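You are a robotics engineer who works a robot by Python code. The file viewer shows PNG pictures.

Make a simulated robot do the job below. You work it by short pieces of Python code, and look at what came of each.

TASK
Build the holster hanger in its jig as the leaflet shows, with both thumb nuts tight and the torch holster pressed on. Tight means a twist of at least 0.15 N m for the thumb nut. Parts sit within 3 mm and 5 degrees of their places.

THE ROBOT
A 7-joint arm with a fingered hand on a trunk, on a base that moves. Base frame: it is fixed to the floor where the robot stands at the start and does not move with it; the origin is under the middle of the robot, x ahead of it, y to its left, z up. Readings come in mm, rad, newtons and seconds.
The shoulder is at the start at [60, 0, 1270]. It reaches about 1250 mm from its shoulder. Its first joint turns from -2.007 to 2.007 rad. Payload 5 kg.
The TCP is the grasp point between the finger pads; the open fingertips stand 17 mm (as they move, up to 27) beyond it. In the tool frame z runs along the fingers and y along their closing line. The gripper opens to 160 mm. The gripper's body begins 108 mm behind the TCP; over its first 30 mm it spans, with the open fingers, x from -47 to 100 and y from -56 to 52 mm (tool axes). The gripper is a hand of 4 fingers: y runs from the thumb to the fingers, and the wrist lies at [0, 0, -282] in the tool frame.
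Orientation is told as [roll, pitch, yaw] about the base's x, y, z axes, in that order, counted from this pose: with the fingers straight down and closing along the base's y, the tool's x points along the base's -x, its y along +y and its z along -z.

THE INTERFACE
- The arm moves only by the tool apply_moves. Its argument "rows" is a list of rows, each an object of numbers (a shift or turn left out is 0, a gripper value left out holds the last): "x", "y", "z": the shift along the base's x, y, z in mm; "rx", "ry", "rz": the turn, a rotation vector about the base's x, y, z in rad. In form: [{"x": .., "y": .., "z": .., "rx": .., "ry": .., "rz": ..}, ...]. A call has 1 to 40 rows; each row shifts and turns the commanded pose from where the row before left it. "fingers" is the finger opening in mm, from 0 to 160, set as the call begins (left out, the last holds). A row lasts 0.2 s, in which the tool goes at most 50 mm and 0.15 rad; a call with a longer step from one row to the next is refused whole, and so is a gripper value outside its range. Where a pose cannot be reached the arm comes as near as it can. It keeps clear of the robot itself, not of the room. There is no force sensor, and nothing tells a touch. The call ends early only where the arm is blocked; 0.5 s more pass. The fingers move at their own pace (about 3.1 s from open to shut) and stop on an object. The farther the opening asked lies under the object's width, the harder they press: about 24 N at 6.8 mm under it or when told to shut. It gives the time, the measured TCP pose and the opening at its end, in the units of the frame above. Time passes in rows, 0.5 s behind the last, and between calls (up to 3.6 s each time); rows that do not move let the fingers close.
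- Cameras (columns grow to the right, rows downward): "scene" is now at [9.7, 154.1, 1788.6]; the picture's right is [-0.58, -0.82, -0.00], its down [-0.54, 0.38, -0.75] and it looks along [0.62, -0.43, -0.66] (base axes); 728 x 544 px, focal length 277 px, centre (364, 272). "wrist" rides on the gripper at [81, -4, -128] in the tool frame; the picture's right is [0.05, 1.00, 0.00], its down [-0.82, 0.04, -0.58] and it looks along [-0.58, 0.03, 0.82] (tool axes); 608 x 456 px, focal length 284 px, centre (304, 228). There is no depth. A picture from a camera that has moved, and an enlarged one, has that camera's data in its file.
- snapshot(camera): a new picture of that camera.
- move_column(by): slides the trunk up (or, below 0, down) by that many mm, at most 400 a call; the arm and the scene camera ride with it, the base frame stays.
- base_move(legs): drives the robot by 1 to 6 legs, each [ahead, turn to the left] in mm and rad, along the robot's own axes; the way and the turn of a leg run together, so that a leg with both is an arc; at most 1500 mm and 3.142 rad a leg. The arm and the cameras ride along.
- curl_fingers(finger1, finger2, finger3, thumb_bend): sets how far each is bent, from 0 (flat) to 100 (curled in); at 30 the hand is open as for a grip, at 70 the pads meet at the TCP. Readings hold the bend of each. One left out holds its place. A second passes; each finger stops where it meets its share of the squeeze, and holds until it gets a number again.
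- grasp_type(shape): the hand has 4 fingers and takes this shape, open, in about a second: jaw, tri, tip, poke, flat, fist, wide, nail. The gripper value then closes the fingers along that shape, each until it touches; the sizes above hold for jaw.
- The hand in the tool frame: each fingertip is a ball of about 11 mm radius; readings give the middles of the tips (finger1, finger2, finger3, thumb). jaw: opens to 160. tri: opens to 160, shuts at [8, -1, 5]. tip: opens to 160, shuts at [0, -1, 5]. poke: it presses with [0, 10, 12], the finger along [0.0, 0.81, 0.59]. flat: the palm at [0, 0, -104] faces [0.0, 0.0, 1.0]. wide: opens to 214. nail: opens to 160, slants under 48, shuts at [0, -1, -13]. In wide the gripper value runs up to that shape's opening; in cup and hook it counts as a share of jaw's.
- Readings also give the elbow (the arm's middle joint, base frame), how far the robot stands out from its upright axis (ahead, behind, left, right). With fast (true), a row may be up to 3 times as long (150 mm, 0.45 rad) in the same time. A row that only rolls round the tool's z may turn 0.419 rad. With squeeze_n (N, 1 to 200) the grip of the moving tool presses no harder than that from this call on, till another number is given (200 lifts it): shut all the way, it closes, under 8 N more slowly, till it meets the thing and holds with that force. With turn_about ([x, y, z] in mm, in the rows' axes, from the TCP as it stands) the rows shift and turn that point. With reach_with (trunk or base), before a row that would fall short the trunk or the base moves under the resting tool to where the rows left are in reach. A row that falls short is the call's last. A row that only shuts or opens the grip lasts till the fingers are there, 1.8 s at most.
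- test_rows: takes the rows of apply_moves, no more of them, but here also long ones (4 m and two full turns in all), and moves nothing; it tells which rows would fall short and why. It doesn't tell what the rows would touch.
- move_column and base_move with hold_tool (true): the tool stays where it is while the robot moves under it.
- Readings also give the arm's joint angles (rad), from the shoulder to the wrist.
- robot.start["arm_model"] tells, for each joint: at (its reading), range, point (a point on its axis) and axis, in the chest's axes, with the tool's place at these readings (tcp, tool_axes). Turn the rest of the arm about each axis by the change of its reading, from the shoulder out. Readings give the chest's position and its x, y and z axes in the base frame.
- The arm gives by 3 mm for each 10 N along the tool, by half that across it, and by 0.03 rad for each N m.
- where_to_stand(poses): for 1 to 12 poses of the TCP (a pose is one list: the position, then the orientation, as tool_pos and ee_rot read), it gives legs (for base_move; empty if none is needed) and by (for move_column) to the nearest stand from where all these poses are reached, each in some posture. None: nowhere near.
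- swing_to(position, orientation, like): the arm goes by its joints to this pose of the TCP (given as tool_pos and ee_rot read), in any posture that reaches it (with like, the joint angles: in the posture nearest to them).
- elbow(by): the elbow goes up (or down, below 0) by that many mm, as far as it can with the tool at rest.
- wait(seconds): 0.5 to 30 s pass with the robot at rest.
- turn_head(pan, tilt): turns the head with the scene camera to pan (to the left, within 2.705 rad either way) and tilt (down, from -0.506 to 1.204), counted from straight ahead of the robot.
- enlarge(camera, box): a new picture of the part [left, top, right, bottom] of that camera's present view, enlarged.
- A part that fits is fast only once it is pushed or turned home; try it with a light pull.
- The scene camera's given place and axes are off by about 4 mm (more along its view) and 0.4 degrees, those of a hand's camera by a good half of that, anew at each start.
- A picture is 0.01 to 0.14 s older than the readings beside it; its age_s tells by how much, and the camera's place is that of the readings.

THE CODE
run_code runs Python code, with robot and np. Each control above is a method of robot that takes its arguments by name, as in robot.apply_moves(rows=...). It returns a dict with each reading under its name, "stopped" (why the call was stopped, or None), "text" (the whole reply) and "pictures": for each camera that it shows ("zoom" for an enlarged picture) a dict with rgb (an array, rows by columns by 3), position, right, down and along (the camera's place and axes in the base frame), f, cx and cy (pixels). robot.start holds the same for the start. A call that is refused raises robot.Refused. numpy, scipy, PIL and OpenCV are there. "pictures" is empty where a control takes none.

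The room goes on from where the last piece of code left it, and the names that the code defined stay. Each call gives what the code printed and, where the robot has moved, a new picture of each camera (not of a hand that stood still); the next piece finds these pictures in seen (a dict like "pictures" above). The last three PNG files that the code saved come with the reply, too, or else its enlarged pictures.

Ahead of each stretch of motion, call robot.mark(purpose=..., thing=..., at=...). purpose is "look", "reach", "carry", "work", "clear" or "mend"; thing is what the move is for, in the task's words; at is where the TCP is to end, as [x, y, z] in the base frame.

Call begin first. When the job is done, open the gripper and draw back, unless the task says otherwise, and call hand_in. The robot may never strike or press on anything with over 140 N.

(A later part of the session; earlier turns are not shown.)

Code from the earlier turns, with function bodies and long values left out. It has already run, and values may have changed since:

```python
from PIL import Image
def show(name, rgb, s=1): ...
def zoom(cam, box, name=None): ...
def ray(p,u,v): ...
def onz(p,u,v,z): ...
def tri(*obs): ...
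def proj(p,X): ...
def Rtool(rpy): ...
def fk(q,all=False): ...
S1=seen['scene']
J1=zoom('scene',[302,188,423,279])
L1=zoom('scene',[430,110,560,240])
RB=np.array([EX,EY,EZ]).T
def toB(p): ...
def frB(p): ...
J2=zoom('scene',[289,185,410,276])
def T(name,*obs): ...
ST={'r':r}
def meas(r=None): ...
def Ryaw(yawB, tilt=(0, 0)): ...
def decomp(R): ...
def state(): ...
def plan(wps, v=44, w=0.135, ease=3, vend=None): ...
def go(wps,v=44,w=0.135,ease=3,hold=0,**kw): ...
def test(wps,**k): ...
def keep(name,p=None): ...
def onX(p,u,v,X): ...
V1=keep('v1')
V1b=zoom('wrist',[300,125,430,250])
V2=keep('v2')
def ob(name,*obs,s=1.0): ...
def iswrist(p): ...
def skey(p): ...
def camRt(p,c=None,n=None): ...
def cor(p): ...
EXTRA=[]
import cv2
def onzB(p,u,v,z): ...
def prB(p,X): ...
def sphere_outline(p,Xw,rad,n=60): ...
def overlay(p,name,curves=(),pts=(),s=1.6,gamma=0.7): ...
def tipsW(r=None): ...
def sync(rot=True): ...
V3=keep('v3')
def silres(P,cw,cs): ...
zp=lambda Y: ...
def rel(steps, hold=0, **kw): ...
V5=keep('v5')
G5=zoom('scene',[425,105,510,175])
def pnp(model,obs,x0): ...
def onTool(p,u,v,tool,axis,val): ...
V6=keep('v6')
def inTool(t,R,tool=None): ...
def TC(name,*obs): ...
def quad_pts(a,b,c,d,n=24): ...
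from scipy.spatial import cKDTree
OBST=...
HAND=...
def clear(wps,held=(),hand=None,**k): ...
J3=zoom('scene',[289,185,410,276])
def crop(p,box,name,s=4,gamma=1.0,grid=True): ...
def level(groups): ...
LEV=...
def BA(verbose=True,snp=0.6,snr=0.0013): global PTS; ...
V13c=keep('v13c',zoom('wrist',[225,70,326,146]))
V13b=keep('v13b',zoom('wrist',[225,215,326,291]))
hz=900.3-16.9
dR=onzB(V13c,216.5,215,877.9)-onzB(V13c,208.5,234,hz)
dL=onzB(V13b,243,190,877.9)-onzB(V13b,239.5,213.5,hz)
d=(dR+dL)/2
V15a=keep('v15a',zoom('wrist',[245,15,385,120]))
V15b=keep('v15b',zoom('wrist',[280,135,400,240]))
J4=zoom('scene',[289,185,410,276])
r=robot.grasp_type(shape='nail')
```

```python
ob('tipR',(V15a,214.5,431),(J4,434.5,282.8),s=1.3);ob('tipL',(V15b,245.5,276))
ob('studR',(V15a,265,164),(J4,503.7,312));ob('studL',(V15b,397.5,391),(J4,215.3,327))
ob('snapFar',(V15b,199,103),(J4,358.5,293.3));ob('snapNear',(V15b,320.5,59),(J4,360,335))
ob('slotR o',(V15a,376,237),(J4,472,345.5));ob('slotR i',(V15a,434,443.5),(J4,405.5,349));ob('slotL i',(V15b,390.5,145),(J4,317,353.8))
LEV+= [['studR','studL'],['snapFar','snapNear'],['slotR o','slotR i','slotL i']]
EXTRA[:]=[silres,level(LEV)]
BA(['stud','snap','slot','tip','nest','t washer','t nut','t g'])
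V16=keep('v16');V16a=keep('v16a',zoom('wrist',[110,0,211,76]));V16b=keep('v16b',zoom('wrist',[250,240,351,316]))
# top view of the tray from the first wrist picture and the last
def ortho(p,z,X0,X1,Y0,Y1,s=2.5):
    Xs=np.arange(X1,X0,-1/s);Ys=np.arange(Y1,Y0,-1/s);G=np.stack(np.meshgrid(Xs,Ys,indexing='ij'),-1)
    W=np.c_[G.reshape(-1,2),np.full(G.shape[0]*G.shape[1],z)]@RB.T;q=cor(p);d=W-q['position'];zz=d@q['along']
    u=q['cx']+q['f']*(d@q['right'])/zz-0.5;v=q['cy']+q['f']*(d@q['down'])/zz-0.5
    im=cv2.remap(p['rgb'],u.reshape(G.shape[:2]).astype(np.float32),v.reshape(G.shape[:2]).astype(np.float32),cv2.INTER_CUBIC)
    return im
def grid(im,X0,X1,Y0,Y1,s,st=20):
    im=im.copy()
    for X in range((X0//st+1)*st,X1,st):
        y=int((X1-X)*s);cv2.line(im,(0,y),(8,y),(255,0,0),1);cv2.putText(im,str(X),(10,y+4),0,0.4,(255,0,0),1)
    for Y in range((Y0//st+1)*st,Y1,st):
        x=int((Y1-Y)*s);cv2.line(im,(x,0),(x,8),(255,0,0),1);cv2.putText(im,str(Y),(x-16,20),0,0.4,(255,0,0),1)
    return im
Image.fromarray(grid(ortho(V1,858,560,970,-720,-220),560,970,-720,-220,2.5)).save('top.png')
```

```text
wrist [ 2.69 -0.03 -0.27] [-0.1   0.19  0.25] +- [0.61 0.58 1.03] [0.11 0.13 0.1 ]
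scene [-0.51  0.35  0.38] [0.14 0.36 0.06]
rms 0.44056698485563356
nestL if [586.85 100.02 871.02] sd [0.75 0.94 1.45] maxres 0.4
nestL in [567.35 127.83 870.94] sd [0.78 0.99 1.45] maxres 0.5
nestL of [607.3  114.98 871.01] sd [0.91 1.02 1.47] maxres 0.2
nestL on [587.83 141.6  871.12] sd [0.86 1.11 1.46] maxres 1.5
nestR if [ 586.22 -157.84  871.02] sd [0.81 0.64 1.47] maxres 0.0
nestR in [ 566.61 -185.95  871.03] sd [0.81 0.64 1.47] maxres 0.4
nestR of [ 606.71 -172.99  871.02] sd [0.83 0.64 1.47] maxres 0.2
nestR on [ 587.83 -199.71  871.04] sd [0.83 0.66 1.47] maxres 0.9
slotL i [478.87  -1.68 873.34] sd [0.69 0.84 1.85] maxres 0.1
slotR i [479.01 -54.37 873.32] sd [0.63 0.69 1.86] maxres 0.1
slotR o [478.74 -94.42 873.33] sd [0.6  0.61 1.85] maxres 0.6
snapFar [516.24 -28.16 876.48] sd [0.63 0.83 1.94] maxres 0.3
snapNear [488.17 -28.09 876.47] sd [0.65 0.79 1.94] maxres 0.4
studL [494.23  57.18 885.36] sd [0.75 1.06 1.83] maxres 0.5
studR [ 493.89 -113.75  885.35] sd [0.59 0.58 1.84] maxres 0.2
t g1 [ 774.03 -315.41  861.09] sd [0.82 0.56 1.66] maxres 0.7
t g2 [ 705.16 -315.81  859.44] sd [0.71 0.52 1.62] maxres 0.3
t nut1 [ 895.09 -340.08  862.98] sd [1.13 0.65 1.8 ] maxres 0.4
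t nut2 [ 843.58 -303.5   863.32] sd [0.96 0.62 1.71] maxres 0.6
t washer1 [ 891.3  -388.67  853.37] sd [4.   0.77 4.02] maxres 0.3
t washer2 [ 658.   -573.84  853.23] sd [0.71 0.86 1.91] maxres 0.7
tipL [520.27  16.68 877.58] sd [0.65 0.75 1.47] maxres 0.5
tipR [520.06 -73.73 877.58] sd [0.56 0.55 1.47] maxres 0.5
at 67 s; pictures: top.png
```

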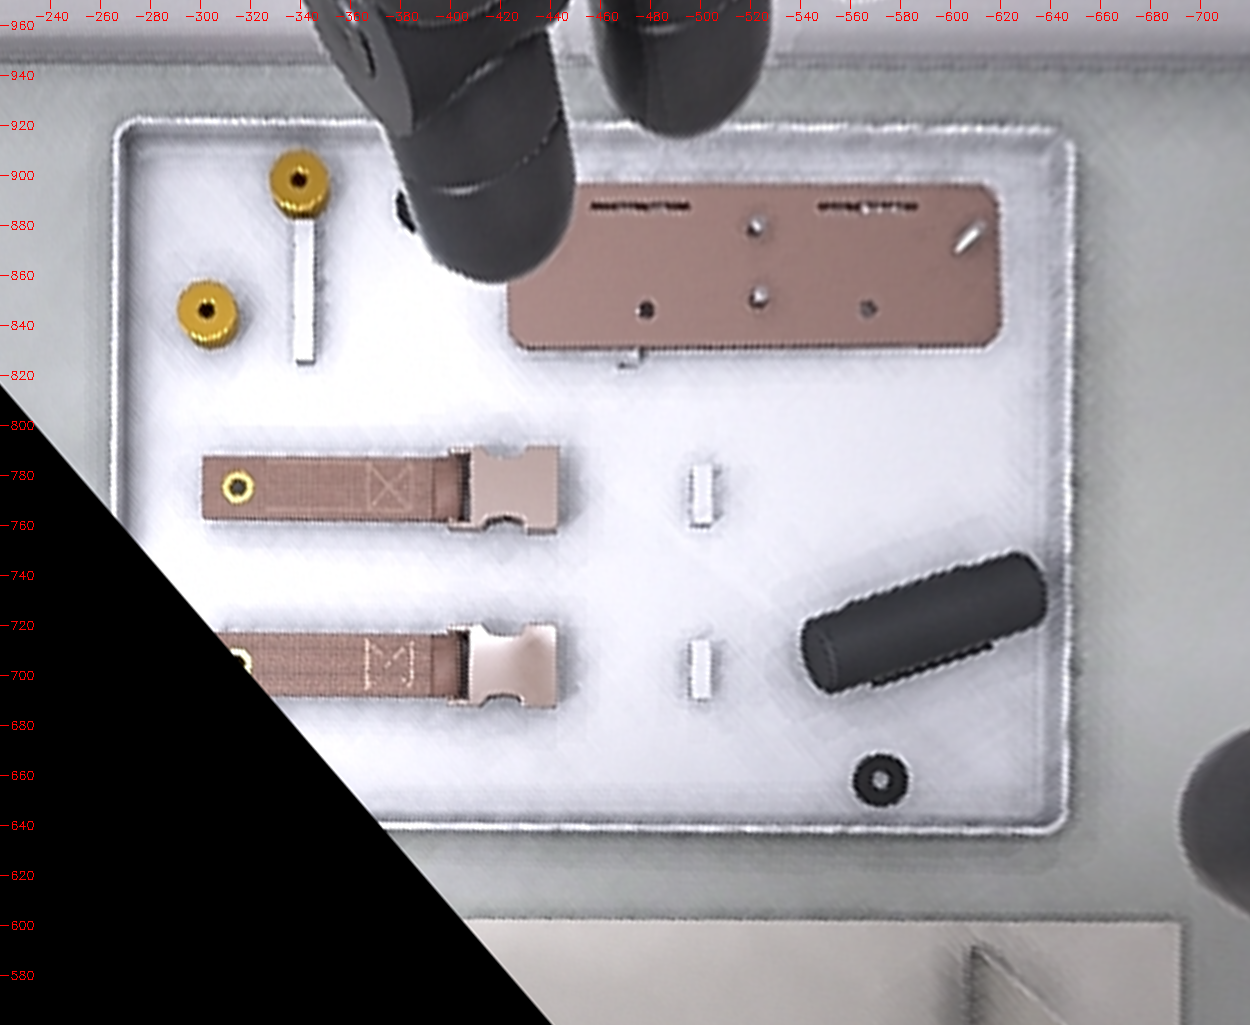

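```python
for u,v in ((192,127),(75,145),(105,58)): print('gusset',onzB(V1,u,v,852))
def gus(Y): return quad_pts((409,Y,852),(592,Y,852),(520,Y,1045),(519,Y,1045),25)
OBST['hanger leaflet']=cKDTree(np.r_[quad_pts((409,-276,850),(409,-702,850),(560,-704,1114),(560,-276,1114),70),gus(-610),gus(-368)])
NAIL=[((x,y,z),r_) for x in(-30,30) for y,z,r_ in((124,-13,12),(108,-35,14),(80,-68,15),(45,-100,16))]+[((0,y,z),r_) for y,z,r_ in((27,-10,12),(48,-20,14),(62,-57,15),(45,-100,16))]+[((0,-30,-10),14),((0,-52,-20),16),((0,-64,-58),19),((0,-45,-100),20),((81,-4,-128),22),((0,0,-135),62),((0,0,-190),45),((0,0,-240),45),((0,0,-282),55),((-45,0,-140),20)]
SH=toB(np.array(ST['r']['chest position'])+60*np.array(ST['r']['chest axes'][0]))
def forearm(Wp):
    d=Wp-SH;L=np.linalg.norm(d);a,b=501,463;x=(a*a-b*b+L*L)/(2*L);h=np.sqrt(max(a*a-x*x,0));e1=d/L;e2=np.array([0,0,1.])-e1*e1[2];e2/=np.linalg.norm(e2)
    E=SH+x*e1+h*e2;return np.array([Wp+(E-Wp)*s for s in np.linspace(0.08,0.7,9)])
def clear(wps,held=(),hand=None,**k):
    rows,P=plan(wps,**k);out={}
    Pm=np.r_[P,(P[1:]+P[:-1])/2];S=(hand or HAND)+list(held);C_=np.array([s[0] for s in S],float);Rr=np.r_[[s[1] for s in S],[52]*9]
    for q in Pm:
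        Rm=RB.T@Ryaw(q[3],q[4:]);X=np.r_[q[:3]+(Rm@C_.T).T,forearm(q[:3]+Rm@[0,0,-282])]
        ds={n:(t.query(X)[0]-Rr) for n,t in OBST.items()};ds['back wall']=(948-X[:,0]-Rr);ds['side wall']=(X[:,1]+772-Rr)
        for n,d in ds.items():
            i=int(d.argmin())
            if n not in out or d[i]<out[n][0]: out[n]=(round(float(d[i])),np.round(q[:4]).tolist(),S[i][0] if i<len(S) else 'forearm')
    print(len(rows),'rows',out)
wp=[(600,-130,1060,48),(690,-290,1065,25),(712,-480,1000,12),(690,-555,930,8),(660,-574,895,8)]
clear(wp,hand=NAIL)
```

```text
gusset [ 590.84 -614.51  852.  ]
gusset [ 463.72 -760.58  852.  ]
gusset [ 458.64 -608.17  852.  ]
18 rows {'hanger leaflet': (31, [660.0, -574.0, 895.0, 8.0], (81, -4, -128)), 'strap leaflet': (94, [701.0, -357.0, 1054.0, 20.0], (-30, 124, -13)), 'back wall': (172, [712.0, -471.0, 1005.0, 13.0], (-45, 0, -140)), 'side wall': (116, [660.0, -574.0, 895.0, 8.0], (0, -64, -58))}
at 67 s; pictures: none, as the robot has not moved
```

```python
r=go(wp,fingers=32)
V17=keep('v17')
```

```text
meas [ 659.95 -574.1   893.8 ] yaw 8.02 tilt [-0.19 -0.26] | cmd [ 660. -574.  895.] 8.00 [0. 0.] | grip 31.5 stop None t 71.6
 q [0.682, 0.894, 0.316, 1.787, -0.494, 0.532, -1.815] tips [[30.3, 125.3, -14.9], [-0.1, 25.5, -11.8], [-28.9, 115.6, -7.6], [1.2, -28.9, -14.0]] bend [1.0, 67.0, 8.0, 52.0] chest z 1270.2
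at 72 s; pictures: scene, wrist
```

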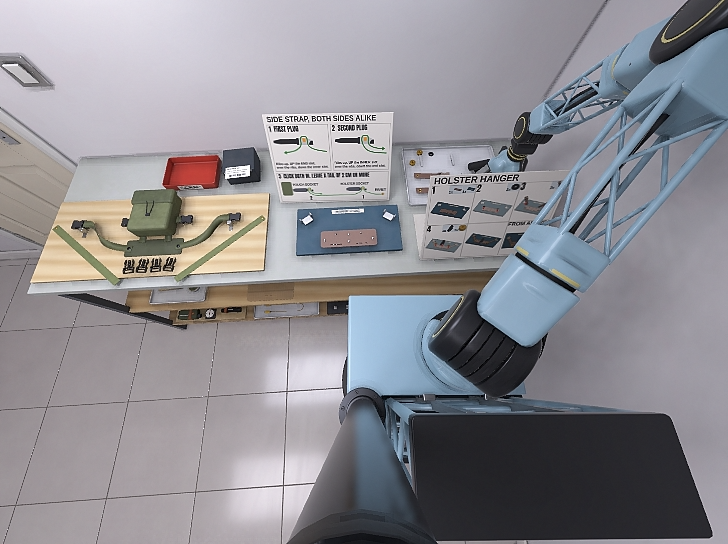

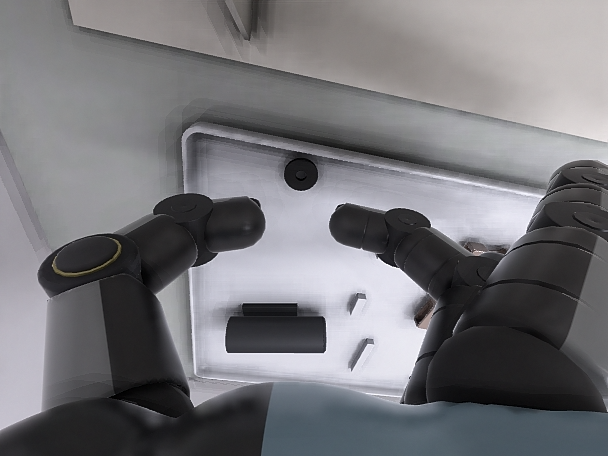

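```python
V17a=keep('v17a',zoom('wrist',[235,145,370,260]))
overlay(V17a,'a.png',[sphere_outline(V17a,t,rr) for t,rr in zip(tipsW()[1::2],(11,13))],s=1.7,gamma=0.5)
V17b=keep('v17b',zoom('wrist',[215,280,390,380]));overlay(V17b,'b.png',s=1.5,gamma=0.5)
```

```text
at 72 s; pictures: a.png, b.png
```

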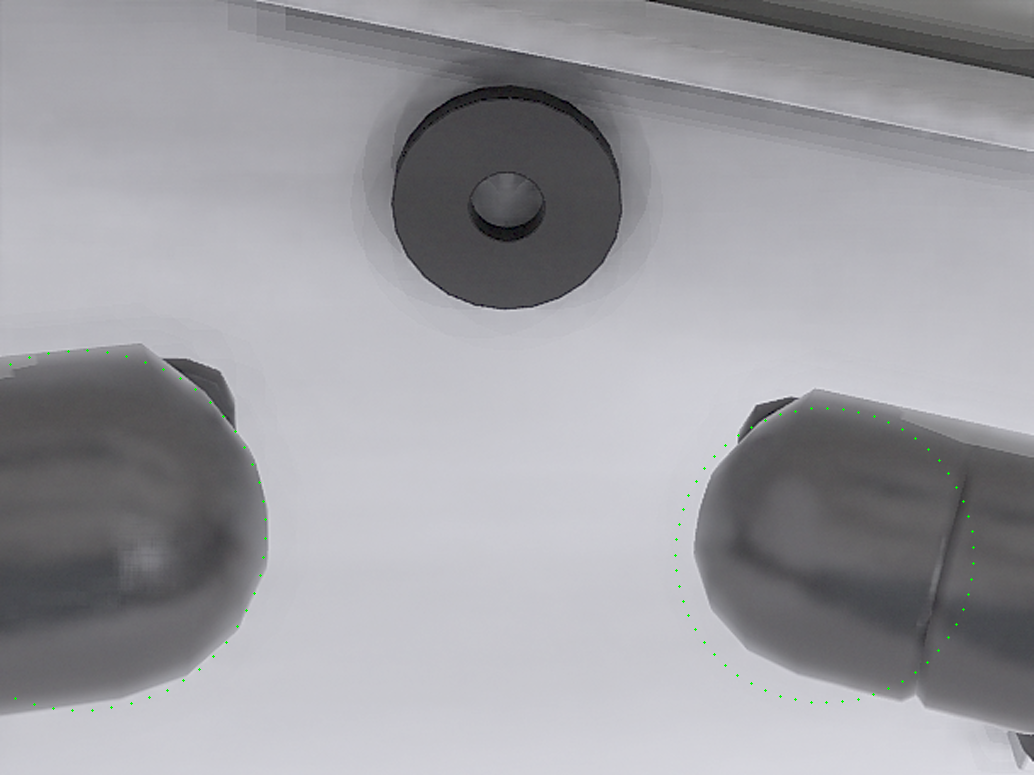

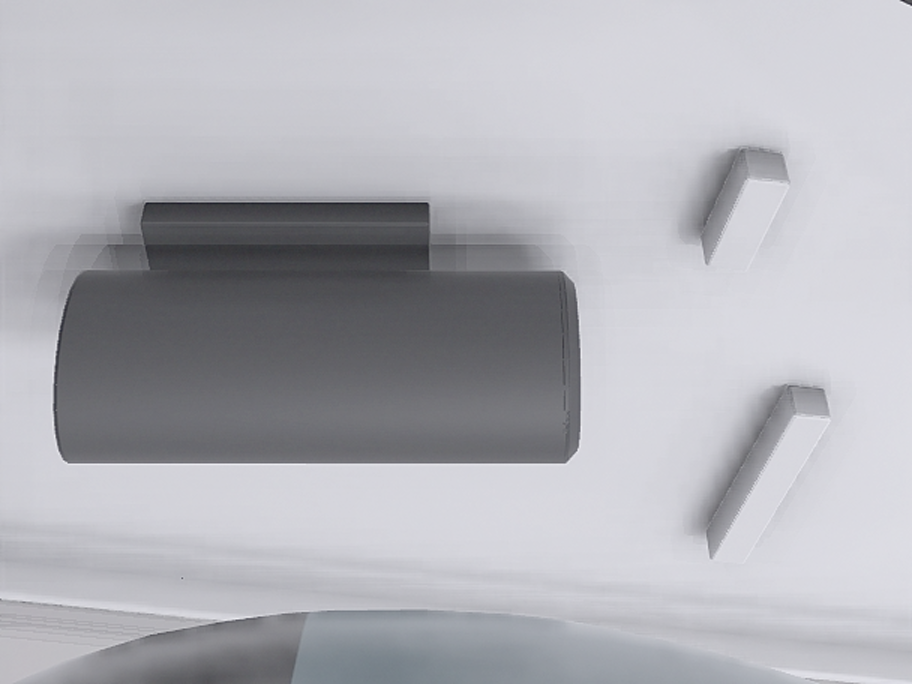

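```python
s=1.7
for x in (0,3,6): print(x,'thumb nail',onTool(V17a,234/s,412/s,meas(),0,x),'finger nail',onTool(V17a,738/s,438/s,meas(),0,x))
print('corners',onTool(V17a,219/s,371/s,meas(),0,6),onTool(V17a,757/s,405/s,meas(),0,5))
ob('t washer2',(V17a,506.5/s,206.5/s))
BA(['t washer'])
for z in (854,855,856):
    a_,b_,c_=onzB(V17a,392/s,205/s,z),onzB(V17a,622/s,205/s,z),onzB(V17a,506.5/s,206.5/s,z)
    print(z,c_,'dia',np.linalg.norm(a_-b_),'hole',np.linalg.norm(onzB(V17a,468/s,206/s,z)-onzB(V17a,545/s,206/s,z)),'top edge',onzB(V17a,507/s,97/s,z),'bottom edge at z-3',onzB(V17a,507/s,86/s,z-3))
```

```text
0 thumb nail [  0.   -20.43   5.24] finger nail [ 0.   20.65  4.27]
3 thumb nail [  3.   -19.73   0.32] finger nail [ 3.   19.85 -0.6 ]
6 thumb nail [  6.   -19.03  -4.59] finger nail [ 6.   19.04 -5.48]
corners [  6.   -20.9    1.43] [ 5.  21.3  1.2]
wrist [ 2.49  0.09 -0.52] [-0.09  0.18  0.28] +- [0.56 0.57 0.95] [0.11 0.13 0.1 ]
scene [-0.54  0.02  0.57] [0.13 0.36 0.08]
rms 0.44141132999379795
t washer1 [ 891.09 -388.63  853.66] sd [3.99 0.76 3.97] maxres 0.3
t washer2 [ 657.64 -573.57  853.4 ] sd [0.53 0.51 1.34] maxres 0.6
854 [ 657.33 -573.61  854.  ] dia 21.985554647834768 hole 7.362813155953409 top edge [ 646.51 -575.56  854.  ] bottom edge at z-3 [ 646.65 -575.56  851.  ]
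855 [ 656.86 -573.69  855.  ] dia 21.855119600586367 hole 7.319131343178512 top edge [ 646.11 -575.63  855.  ] bottom edge at z-3 [ 646.26 -575.62  852.  ]
856 [ 656.39 -573.77  856.  ] dia 21.724684553337745 hole 7.275449530403525 top edge [ 645.7 -575.7  856. ] bottom edge at z-3 [ 645.86 -575.69  853.  ]
at 72 s; pictures: none, as the robot has not moved
```

```python
sync()
r=go([(657.4,-573.6,870,8,0.3,0),(657.2,-573.6,852.7,8,0.3,0)],v=14,ease=2)
V18=keep('v18',zoom('wrist',[235,160,370,261]))
r=rel([],hold=6,fingers=0,squeeze_n=5)
V19=keep('v19',zoom('wrist',[235,160,370,261]))
overlay(V18,'a.png',s=1.3,gamma=0.5);overlay(V19,'b.png',s=1.3,gamma=0.5)
```

```text
meas [ 657.52 -572.44  854.1 ] yaw 8.02 tilt [0.17 0.02] | cmd [ 657.2 -573.6  852.7] 8.00 [0.3 0. ] | grip 32.3 stop None t 72.9
 q [0.667, 0.958, 0.291, 1.77, -0.513, 0.492, -1.803] tips [[30.3, 125.3, -14.9], [-0.1, 25.5, -11.8], [-29.6, 118.9, -9.5], [1.2, -28.9, -14.0]] bend [1.0, 67.0, 5.0, 52.0] chest z 1270.2
meas [ 657.08 -571.47  856.8 ] yaw 8.14 tilt [1.13 0.16] | cmd [ 657.2 -573.6  852.7] 8.00 [0.3 0. ] | grip 12.5 stop None t 75.4
 q [0.682, 0.96, 0.309, 1.765, -0.504, 0.506, -1.819] tips [[29.9, 107.0, -0.5], [-0.3, 15.8, -10.8], [-29.9, 111.5, -4.6], [-0.2, -21.8, -14.4]] bend [17.0, 72.0, 13.0, 56.0] chest z 1270.2
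at 75 s; pictures: scene, wrist, a.png, b.png
```

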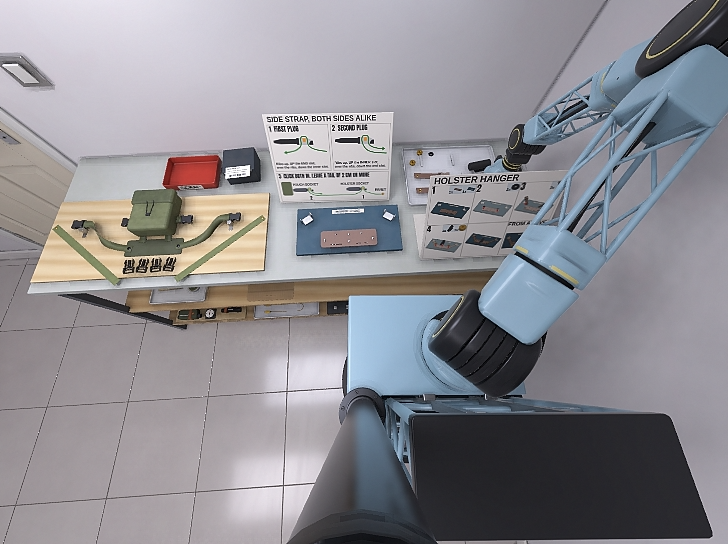

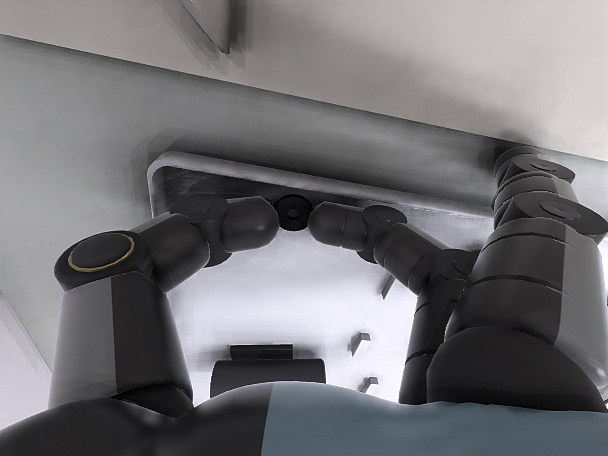

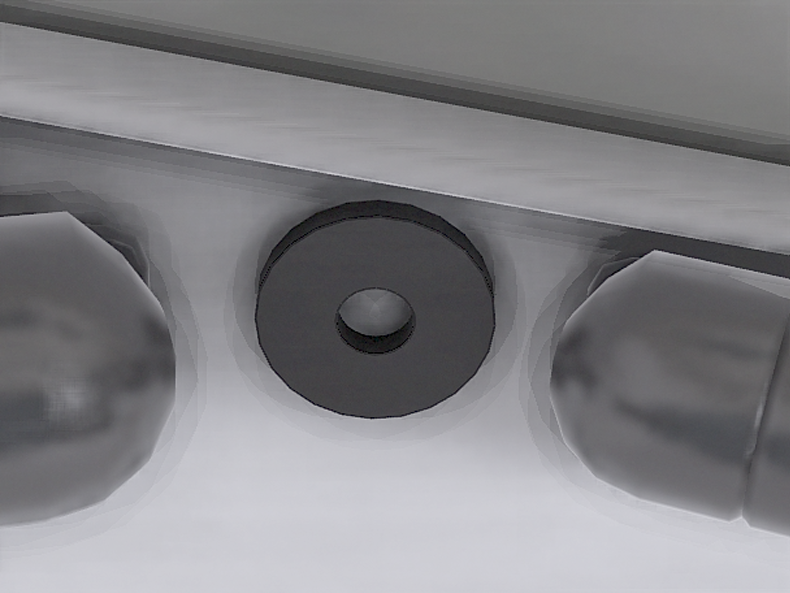

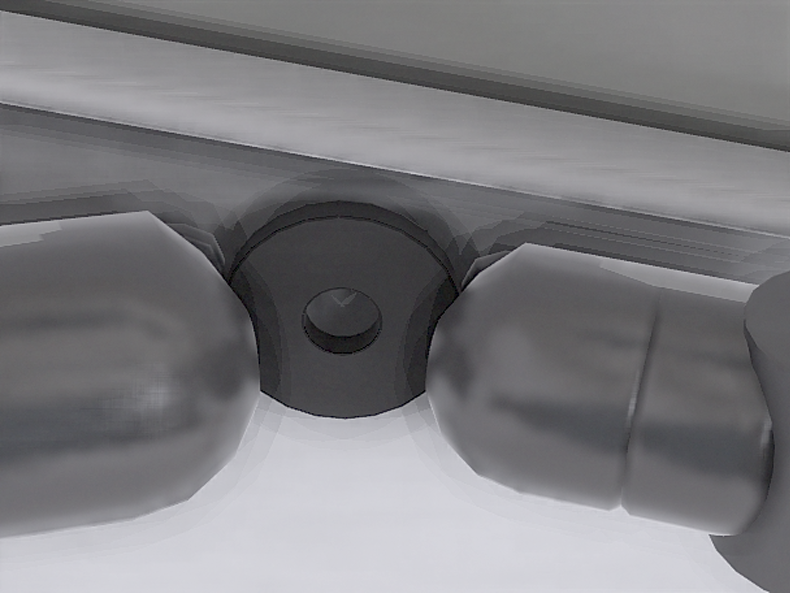

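```python
robot.mark(purpose='carry',thing='washer',at=list(frB([494,-114,880])))
r=rel([(0,0,8),(0,0,8),(0,0,8),(1,0,8),(2,0,8)])
V20=keep('v20',zoom('wrist',[235,160,370,261]));overlay(V20,'a.png',s=1.3,gamma=0.5)
```

```text
meas [ 658.82 -573.69  892.5 ] yaw 7.96 tilt [0.11 0.02] | cmd [ 660.2 -573.6  892.7] 8.00 [0.3 0. ] | grip 12.5 stop None t 76.8
 q [0.688, 0.897, 0.321, 1.782, -0.494, 0.545, -1.817] tips [[30.0, 99.4, 1.7], [-0.3, 15.8, -10.8], [-29.6, 101.4, 1.8], [-0.2, -21.8, -14.4]] bend [23.0, 72.0, 22.0, 56.0] chest z 1270.1
at 77 s; pictures: scene, wrist, a.png
```

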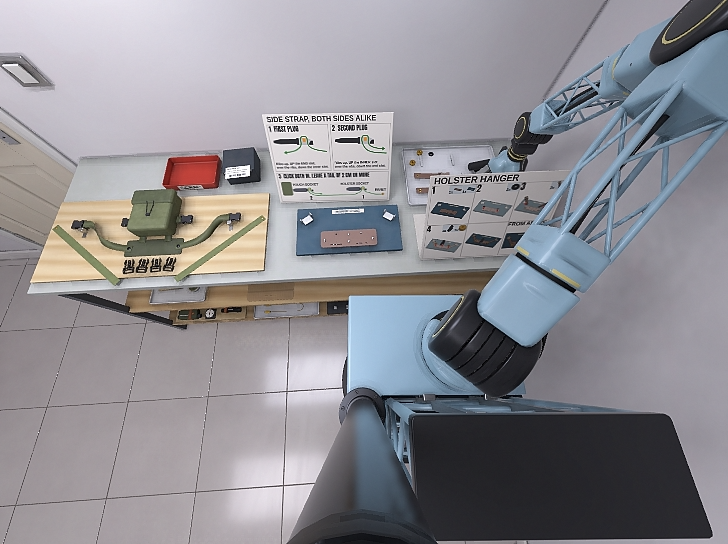

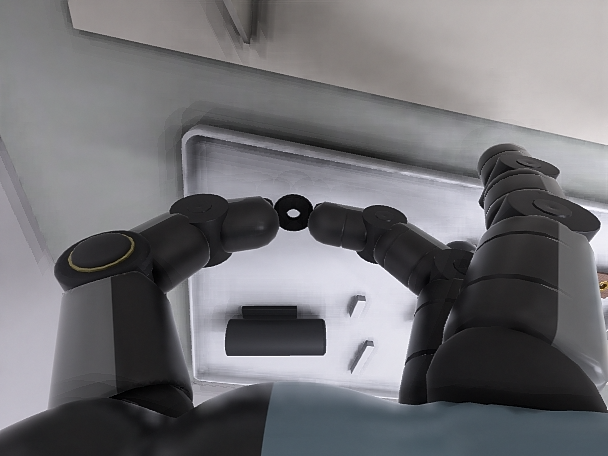

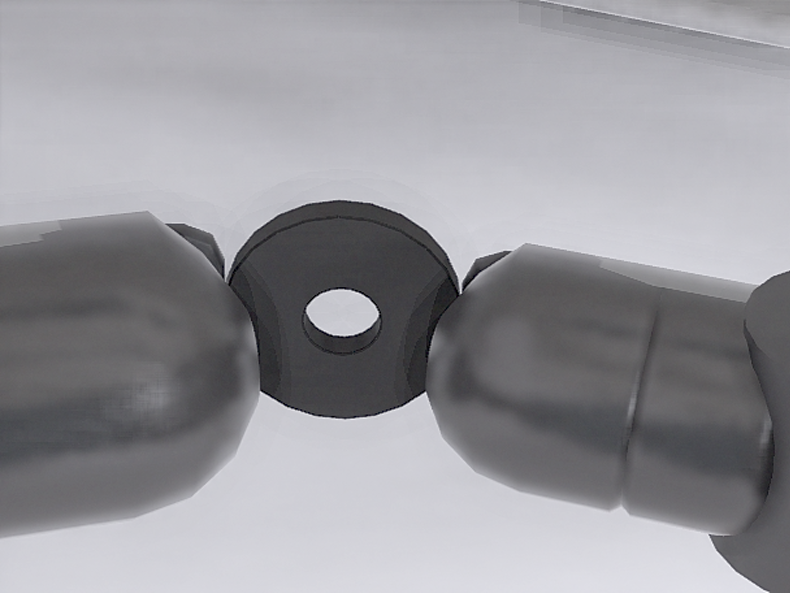

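```python
s=1.3
for z in (-1,0,1):
    print(z,onTool(V20,342.5/s,320.5/s,meas(),2,z),'dia',np.linalg.norm(onTool(V20,342/s,216/s,meas(),2,z)-onTool(V20,345/s,417.5/s,meas(),2,z)))
NAIL2=[h for h in NAIL if not(abs(h[0][0])==30 and h[0][1]>70)]+[((x,y,z),r_) for x in(-30,30) for y,z,r_ in((100,2,12),(95,-22,14),(75,-62,15))]+[h for h in NAIL if abs(h[0][0])==30 and h[0][1]>70]
wt=onTool(V20,342.5/s,320.5/s,meas(),2,0)
def tcp_for(target,off,yaw,tilt=(0,0)): return np.array(target,float)-RB.T@Ryaw(yaw,tilt)@np.array(off,float)
hov=tcp_for([493.9,-113.7,897],wt,45);print(hov)
wp=[(695,-550,945,10),(712,-470,1020,14),(690,-290,1065,24),(570,-150,1020,38),(hov[0]+6,hov[1]-3,930,45),(hov[0],hov[1],hov[2],45)]
clear(wp,hand=NAIL2)
```

```text
-1 [-1.64 -3.18 -1.  ] dia 21.76769052162918
0 [-2.28 -3.18  0.  ] dia 21.937629180288518
1 [-2.92 -3.19  1.  ] dia 22.10756783894785
[ 490.04 -113.06  897.  ]
19 rows {'hanger leaflet': (30, [660.0, -574.0, 893.0, 8.0], (81, -4, -128)), 'strap leaflet': (89, [699.0, -339.0, 1060.0, 21.0], (-30, 100, 2)), 'back wall': (172, [712.0, -479.0, 1015.0, 14.0], (-45, 0, -140)), 'side wall': (116, [660.0, -574.0, 893.0, 8.0], (0, -64, -58))}
at 77 s; pictures: none, as the robot has not moved
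```

```python
sync()
r=go(wp,ease=3)
V21=keep('v21',zoom('wrist',[235,160,370,261]));overlay(V21,'a.png',s=1.3,gamma=0.7)
```

```text
meas [ 491.1  -113.25  897.6 ] yaw 44.98 tilt [0.04 0.2 ] | cmd [ 490.04 -113.06  897.  ] 45.00 [0. 0.] | grip 12.4 stop None t 81.1
 q [-0.213, 0.686, 0.19, 2.358, -0.833, 0.161, -1.227] tips [[30.0, 99.4, 1.7], [-0.3, 15.8, -10.8], [-29.6, 101.4, 1.8], [-0.2, -21.8, -14.4]] bend [23.0, 72.0, 22.0, 56.0] chest z 1270.2
at 81 s; pictures: scene, wrist, a.png
```

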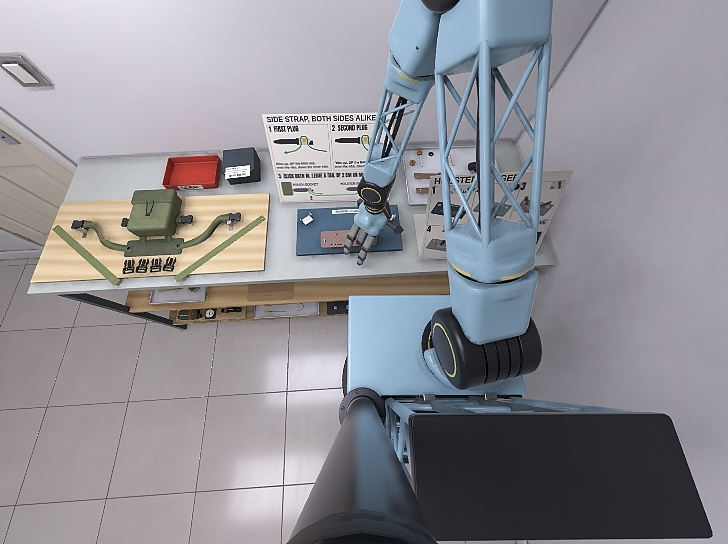

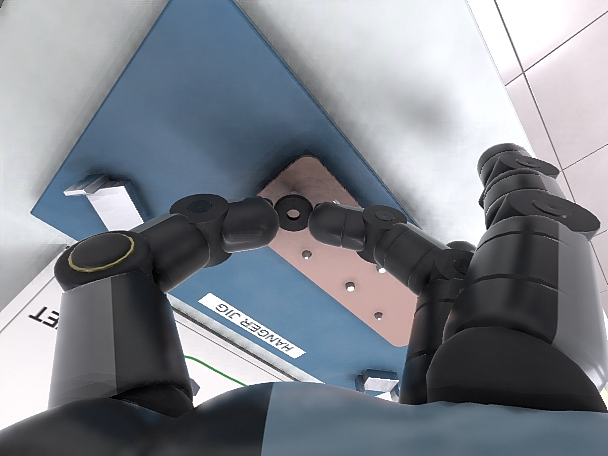

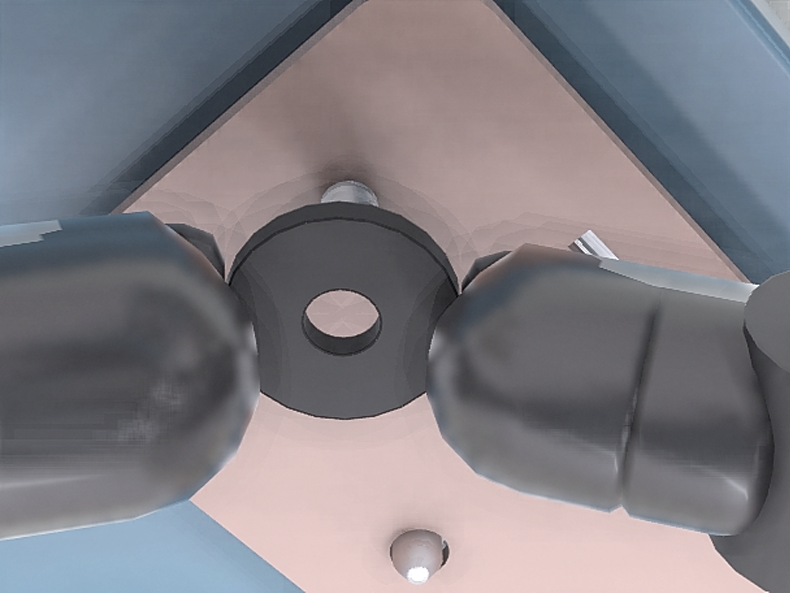

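```python
V21b=keep('v21b',zoom('wrist',[285,235,405,330]));V21c=keep('v21c',zoom('wrist',[190,280,320,370]));J5=zoom('scene',[340,205,420,275])
```

```text
at 81 s; pictures: 155_zoom.png, 156_zoom.png, 157_zoom.png
```

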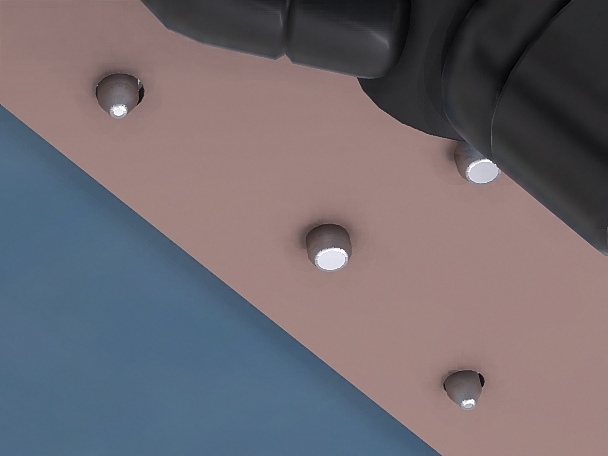

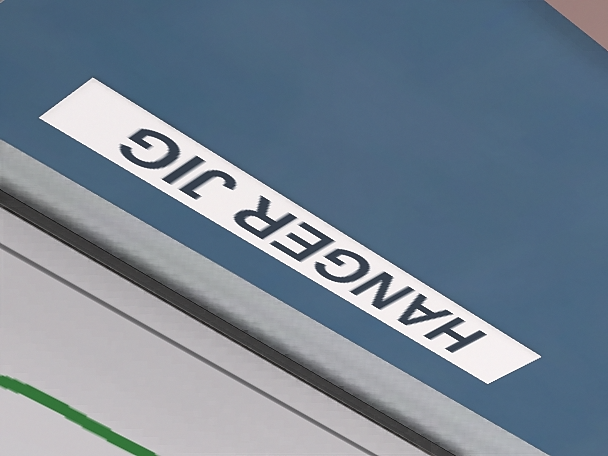

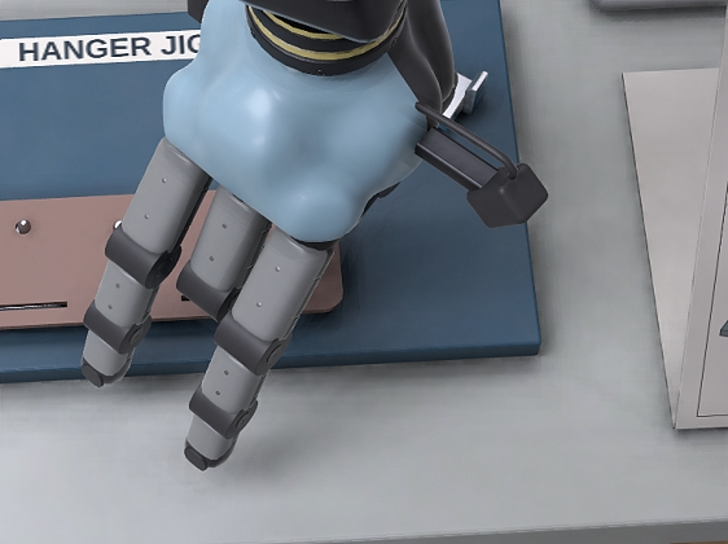

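```python
ob('tipR',(V21b,118.5,110.5));ob('tipL',(V21b,468,404));ob('snapFar',(V21b,331,259));ob('snapNear',(V21b,482.5,171))
ob('label rf',(V21c,39,118));ob('label rn',(V21c,93,77.5));ob('label lf',(V21c,488.5,383.5),(J2,258.7,149.2),(J1,223,179));ob('label ln',(V21c,541,356),(J2,259,171.5),(J1,233,200))
BA(['stud','snap','slot','tip','label'])
s=1.3
pT,RT=meas();q=cor(V21)
def held_center(p,uv,e1,e2,dia):
    # point on the ray through uv at the level where the edge points e1,e2 lie dia apart
    zs=np.array([870.,900.]);ds=[np.linalg.norm(onzB(p,*e1,z)-onzB(p,*e2,z)) for z in zs]
    z=zs[0]+(dia-ds[0])*(zs[1]-zs[0])/(ds[1]-ds[0]);return onzB(p,*uv,z)
wc=held_center(V21,(342/s,321.5/s),(342/s,217/s),(345/s,418.5/s),22.0)
print('washer hole',wc,'stud',PTS['studR'],'diff',PTS['studR']-wc)
print('stud foot rim',onzB(V21,349/s,180/s,874),onzB(V21,321/s,202/s,874),onzB(V21,378/s,202/s,874))
```

```text
wrist [ 2.4   0.02 -0.77] [-0.13  0.19  0.27] +- [0.53 0.55 0.89] [0.1  0.12 0.09]
scene [-0.91 -0.71  0.82] [0.11 0.38 0.07]
rms 0.4468401049166755
label lf [630.62  30.85 862.97] sd [0.7  0.92 1.36] maxres 1.0
label ln [614.76  30.85 862.86] sd [0.66 0.91 1.34] maxres 0.3
label rf [630.   -89.72 863.47] sd [0.82 0.63 1.4 ] maxres 0.5
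label rn [614.03 -89.7  863.46] sd [0.75 0.61 1.4 ] maxres 0.6
slotL i [479.09  -1.99 875.08] sd [0.58 0.77 1.47] maxres 0.1
slotR i [479.22 -54.53 875.07] sd [0.53 0.63 1.48] maxres 0.1
slotR o [478.93 -94.43 875.08] sd [0.5  0.56 1.47] maxres 0.5
snapFar [516.24 -28.53 878.69] sd [0.49 0.69 1.24] maxres 0.2
snapNear [488.27 -28.44 878.68] sd [0.5  0.67 1.24] maxres 0.6
studL [494.42  56.7  887.05] sd [0.64 0.96 1.47] maxres 0.3
studR [ 494.02 -113.71  887.04] sd [0.49 0.54 1.48] maxres 0.2
tipL [520.49  16.61 878.58] sd [0.53 0.73 1.19] maxres 0.7
tipR [520.31 -73.73 878.55] sd [0.47 0.51 1.19] maxres 0.8
washer hole [ 494.22 -113.84  897.13] stud [ 494.02 -113.71  887.04] diff [ -0.19   0.14 -10.09]
stud foot rim [ 492.38 -115.53  874.  ] [ 496.27 -115.62  874.  ] [ 491.9  -111.64  874.  ]
at 81 s; pictures: none, as the robot has not moved
```

```python
r=rel([(-0.2,0.1,-4),(0,0,-4),(0,0,-4),(0,0,-4),(0,0,-2.5)])
V22=keep('v22',zoom('wrist',[235,160,370,261]));overlay(V22,'a.png',s=1.3,gamma=0.7)
```

```text
meas [ 490.42 -111.84  879.5 ] yaw 45.03 tilt [0.04 0.2 ] | cmd [ 489.84 -112.96  878.5 ] 45.00 [0. 0.] | grip 12.4 stop None t 82.4
 q [-0.271, 0.724, 0.129, 2.351, -0.85, 0.112, -1.199] tips [[30.0, 99.4, 1.7], [-0.3, 15.8, -10.8], [-29.6, 101.4, 1.8], [-0.2, -21.8, -14.4]] bend [23.0, 72.0, 22.0, 56.0] chest z 1270.2
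at 82 s; pictures: scene, wrist, a.png
```

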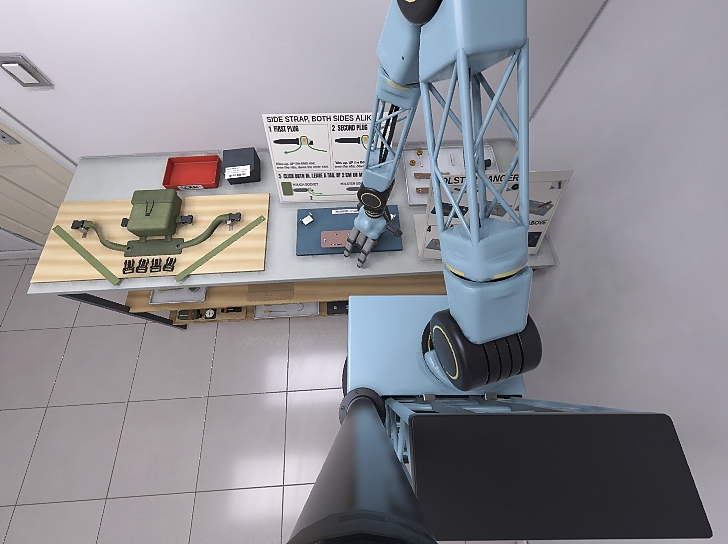

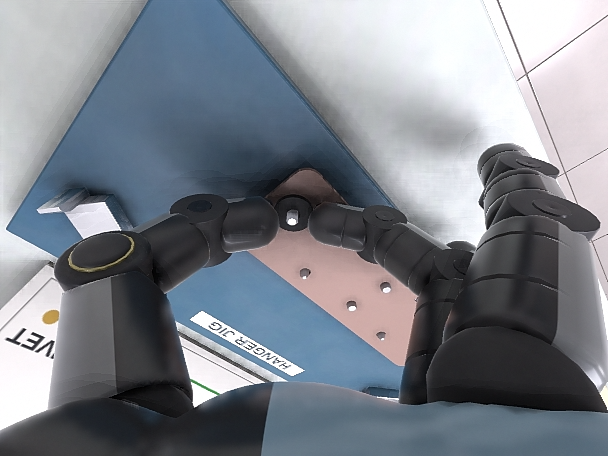

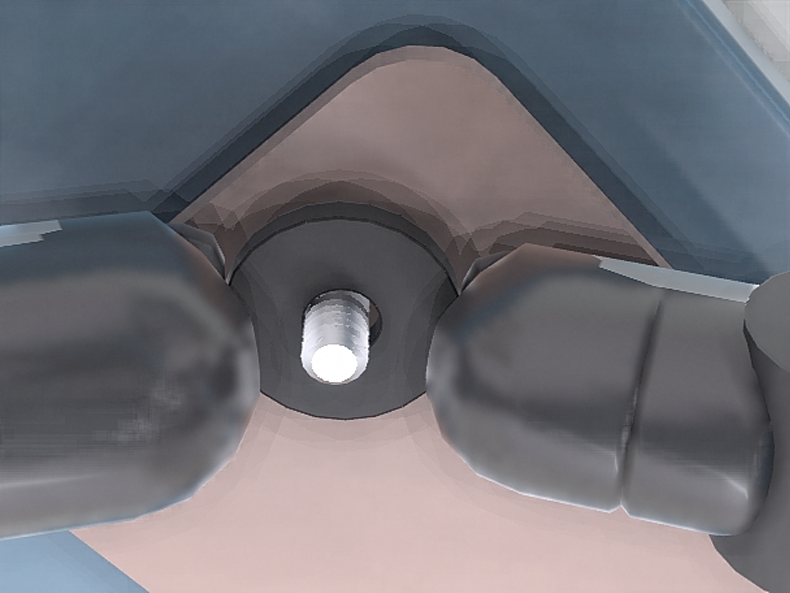

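```python
robot.mark(purpose='clear',thing='washer',at=list(frB([492,-114,905])))
r=rel([(0,0,0),(0,0,0.5),(0,0,2.5),(0,0,8),(1,-1,14)],fingers=27)
V23=keep('v23',zoom('wrist',[235,140,370,241]));overlay(V23,'a.png',s=1.0,gamma=0.7)
t5tool=V5['tool']
for nm,(u,v),y in (('box outer top',(597,145),-12),('box outer low',(580,190),-12),('box top',(590,132),12),('palm right',(565,165),0),('wrist ring',(557,100),0),('wrist ring L',(420,65),0),('wrist housing',(620,30),-30)):
    print(nm,onTool(G5,u,v,t5tool,1,y))
for u,v in ((240,455),(380,350)): print(onzB(V1b,u,v,850))
print(onzB(V2,440,60,850),onzB(V2,457,5,850),onzB(V3,470,145,850),onzB(V3,535,5,850),onzB(V6,478,150,850),onzB(V6,540,10,850))
overlay(V6,'b.png',[[prB(V6,[950,Y,850]) for Y in range(-700,-400,8)],[prB(V6,[940,Y,850]) for Y in range(-700,-400,16)]],s=1.6,gamma=1.3)
```

```text
meas [ 491.96 -113.53  904.1 ] yaw 45.03 tilt [-0.04  0.12] | cmd [ 490.84 -113.96  903.5 ] 45.00 [0. 0.] | grip 27.3 stop None t 85.0
 q [-0.195, 0.672, 0.209, 2.363, -0.831, 0.176, -1.234] tips [[30.1, 124.3, -14.8], [-0.2, 24.0, -10.2], [-30.6, 125.0, -15.4], [0.5, -27.1, -13.9]] bend [2.0, 68.0, 2.0, 53.0] chest z 1270.1
box outer top [ -58.77  -12.   -162.13]
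box outer low [ -62.11  -12.   -137.5 ]
box top [ -68.37   12.   -147.95]
palm right [ -56.43    0.   -141.16]
wrist ring [ -36.62    0.   -176.96]
wrist ring L [  34.87    0.   -199.21]
wrist housing [ -29.67  -30.   -235.72]
[ 949.49 -631.82  850.  ]
[ 953.86 -534.44  850.  ]
[ 949.51 -450.25  850.  ] [ 950.64 -418.65  850.  ] [ 953.21 -486.89  850.  ] [ 956.23 -420.42  850.  ] [ 950.63 -486.66  850.  ] [ 950.96 -422.77  850.  ]
at 85 s; pictures: scene, wrist, a.png, b.png
```

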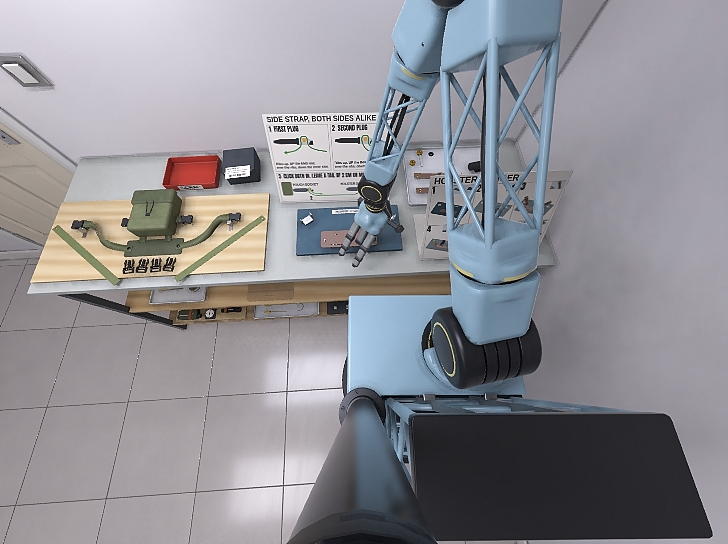

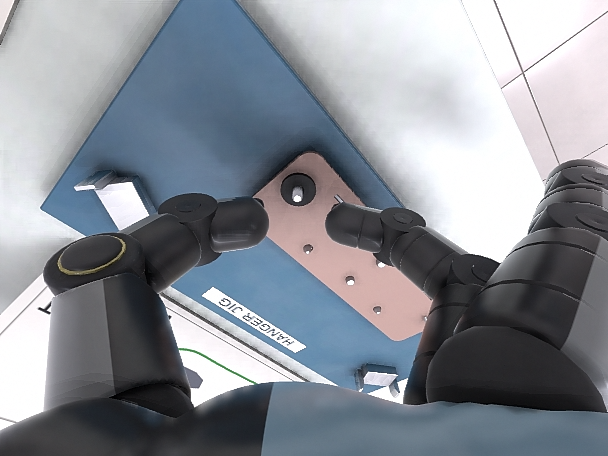

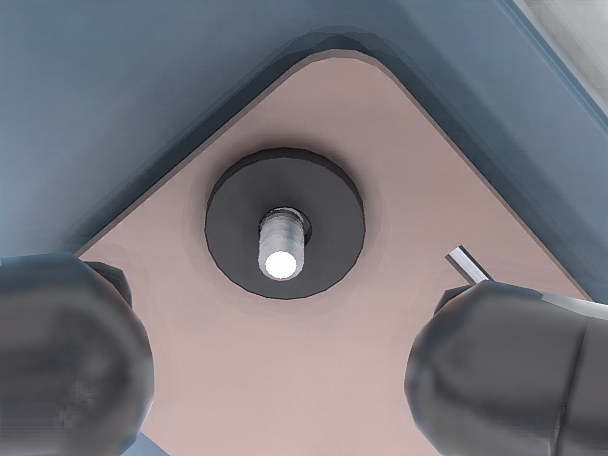

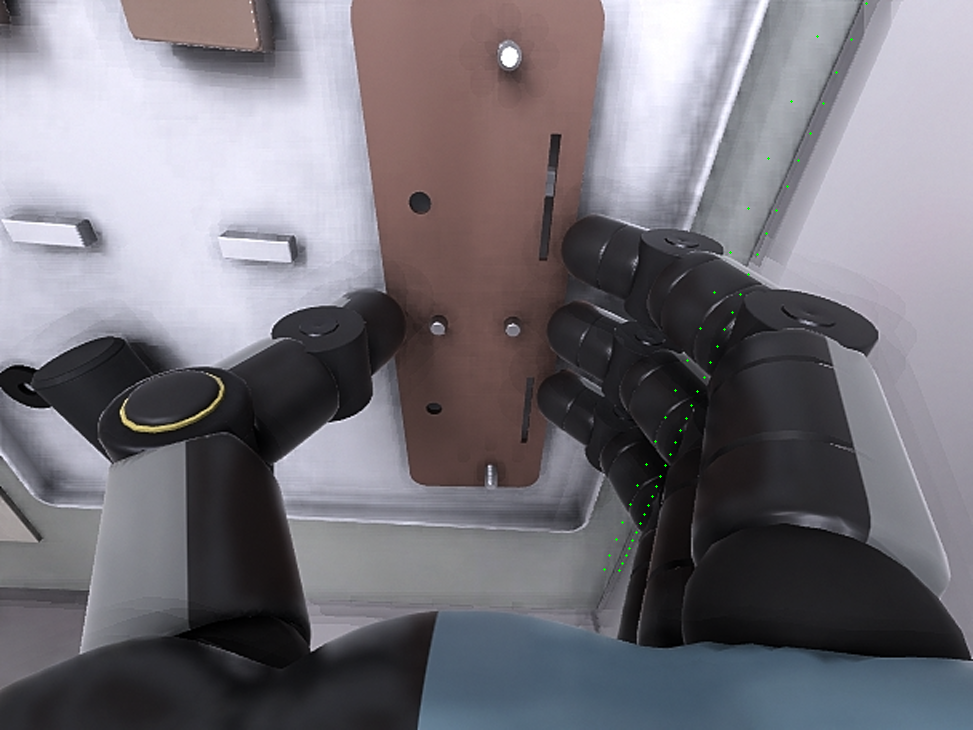

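```python
Image.fromarray(J3['rgb']).save('a.png')
HH=zoom('scene',[335,165,425,250]);Image.fromarray(HH['rgb']).save('b.png')
Image.fromarray(L1['rgb']).save('c.png') if False else None
crop(S1,(540,60,728,230),'c.png',s=5,gamma=0.7,grid=False)
```

```text
at 85 s; pictures: a.png, b.png, c.png
```

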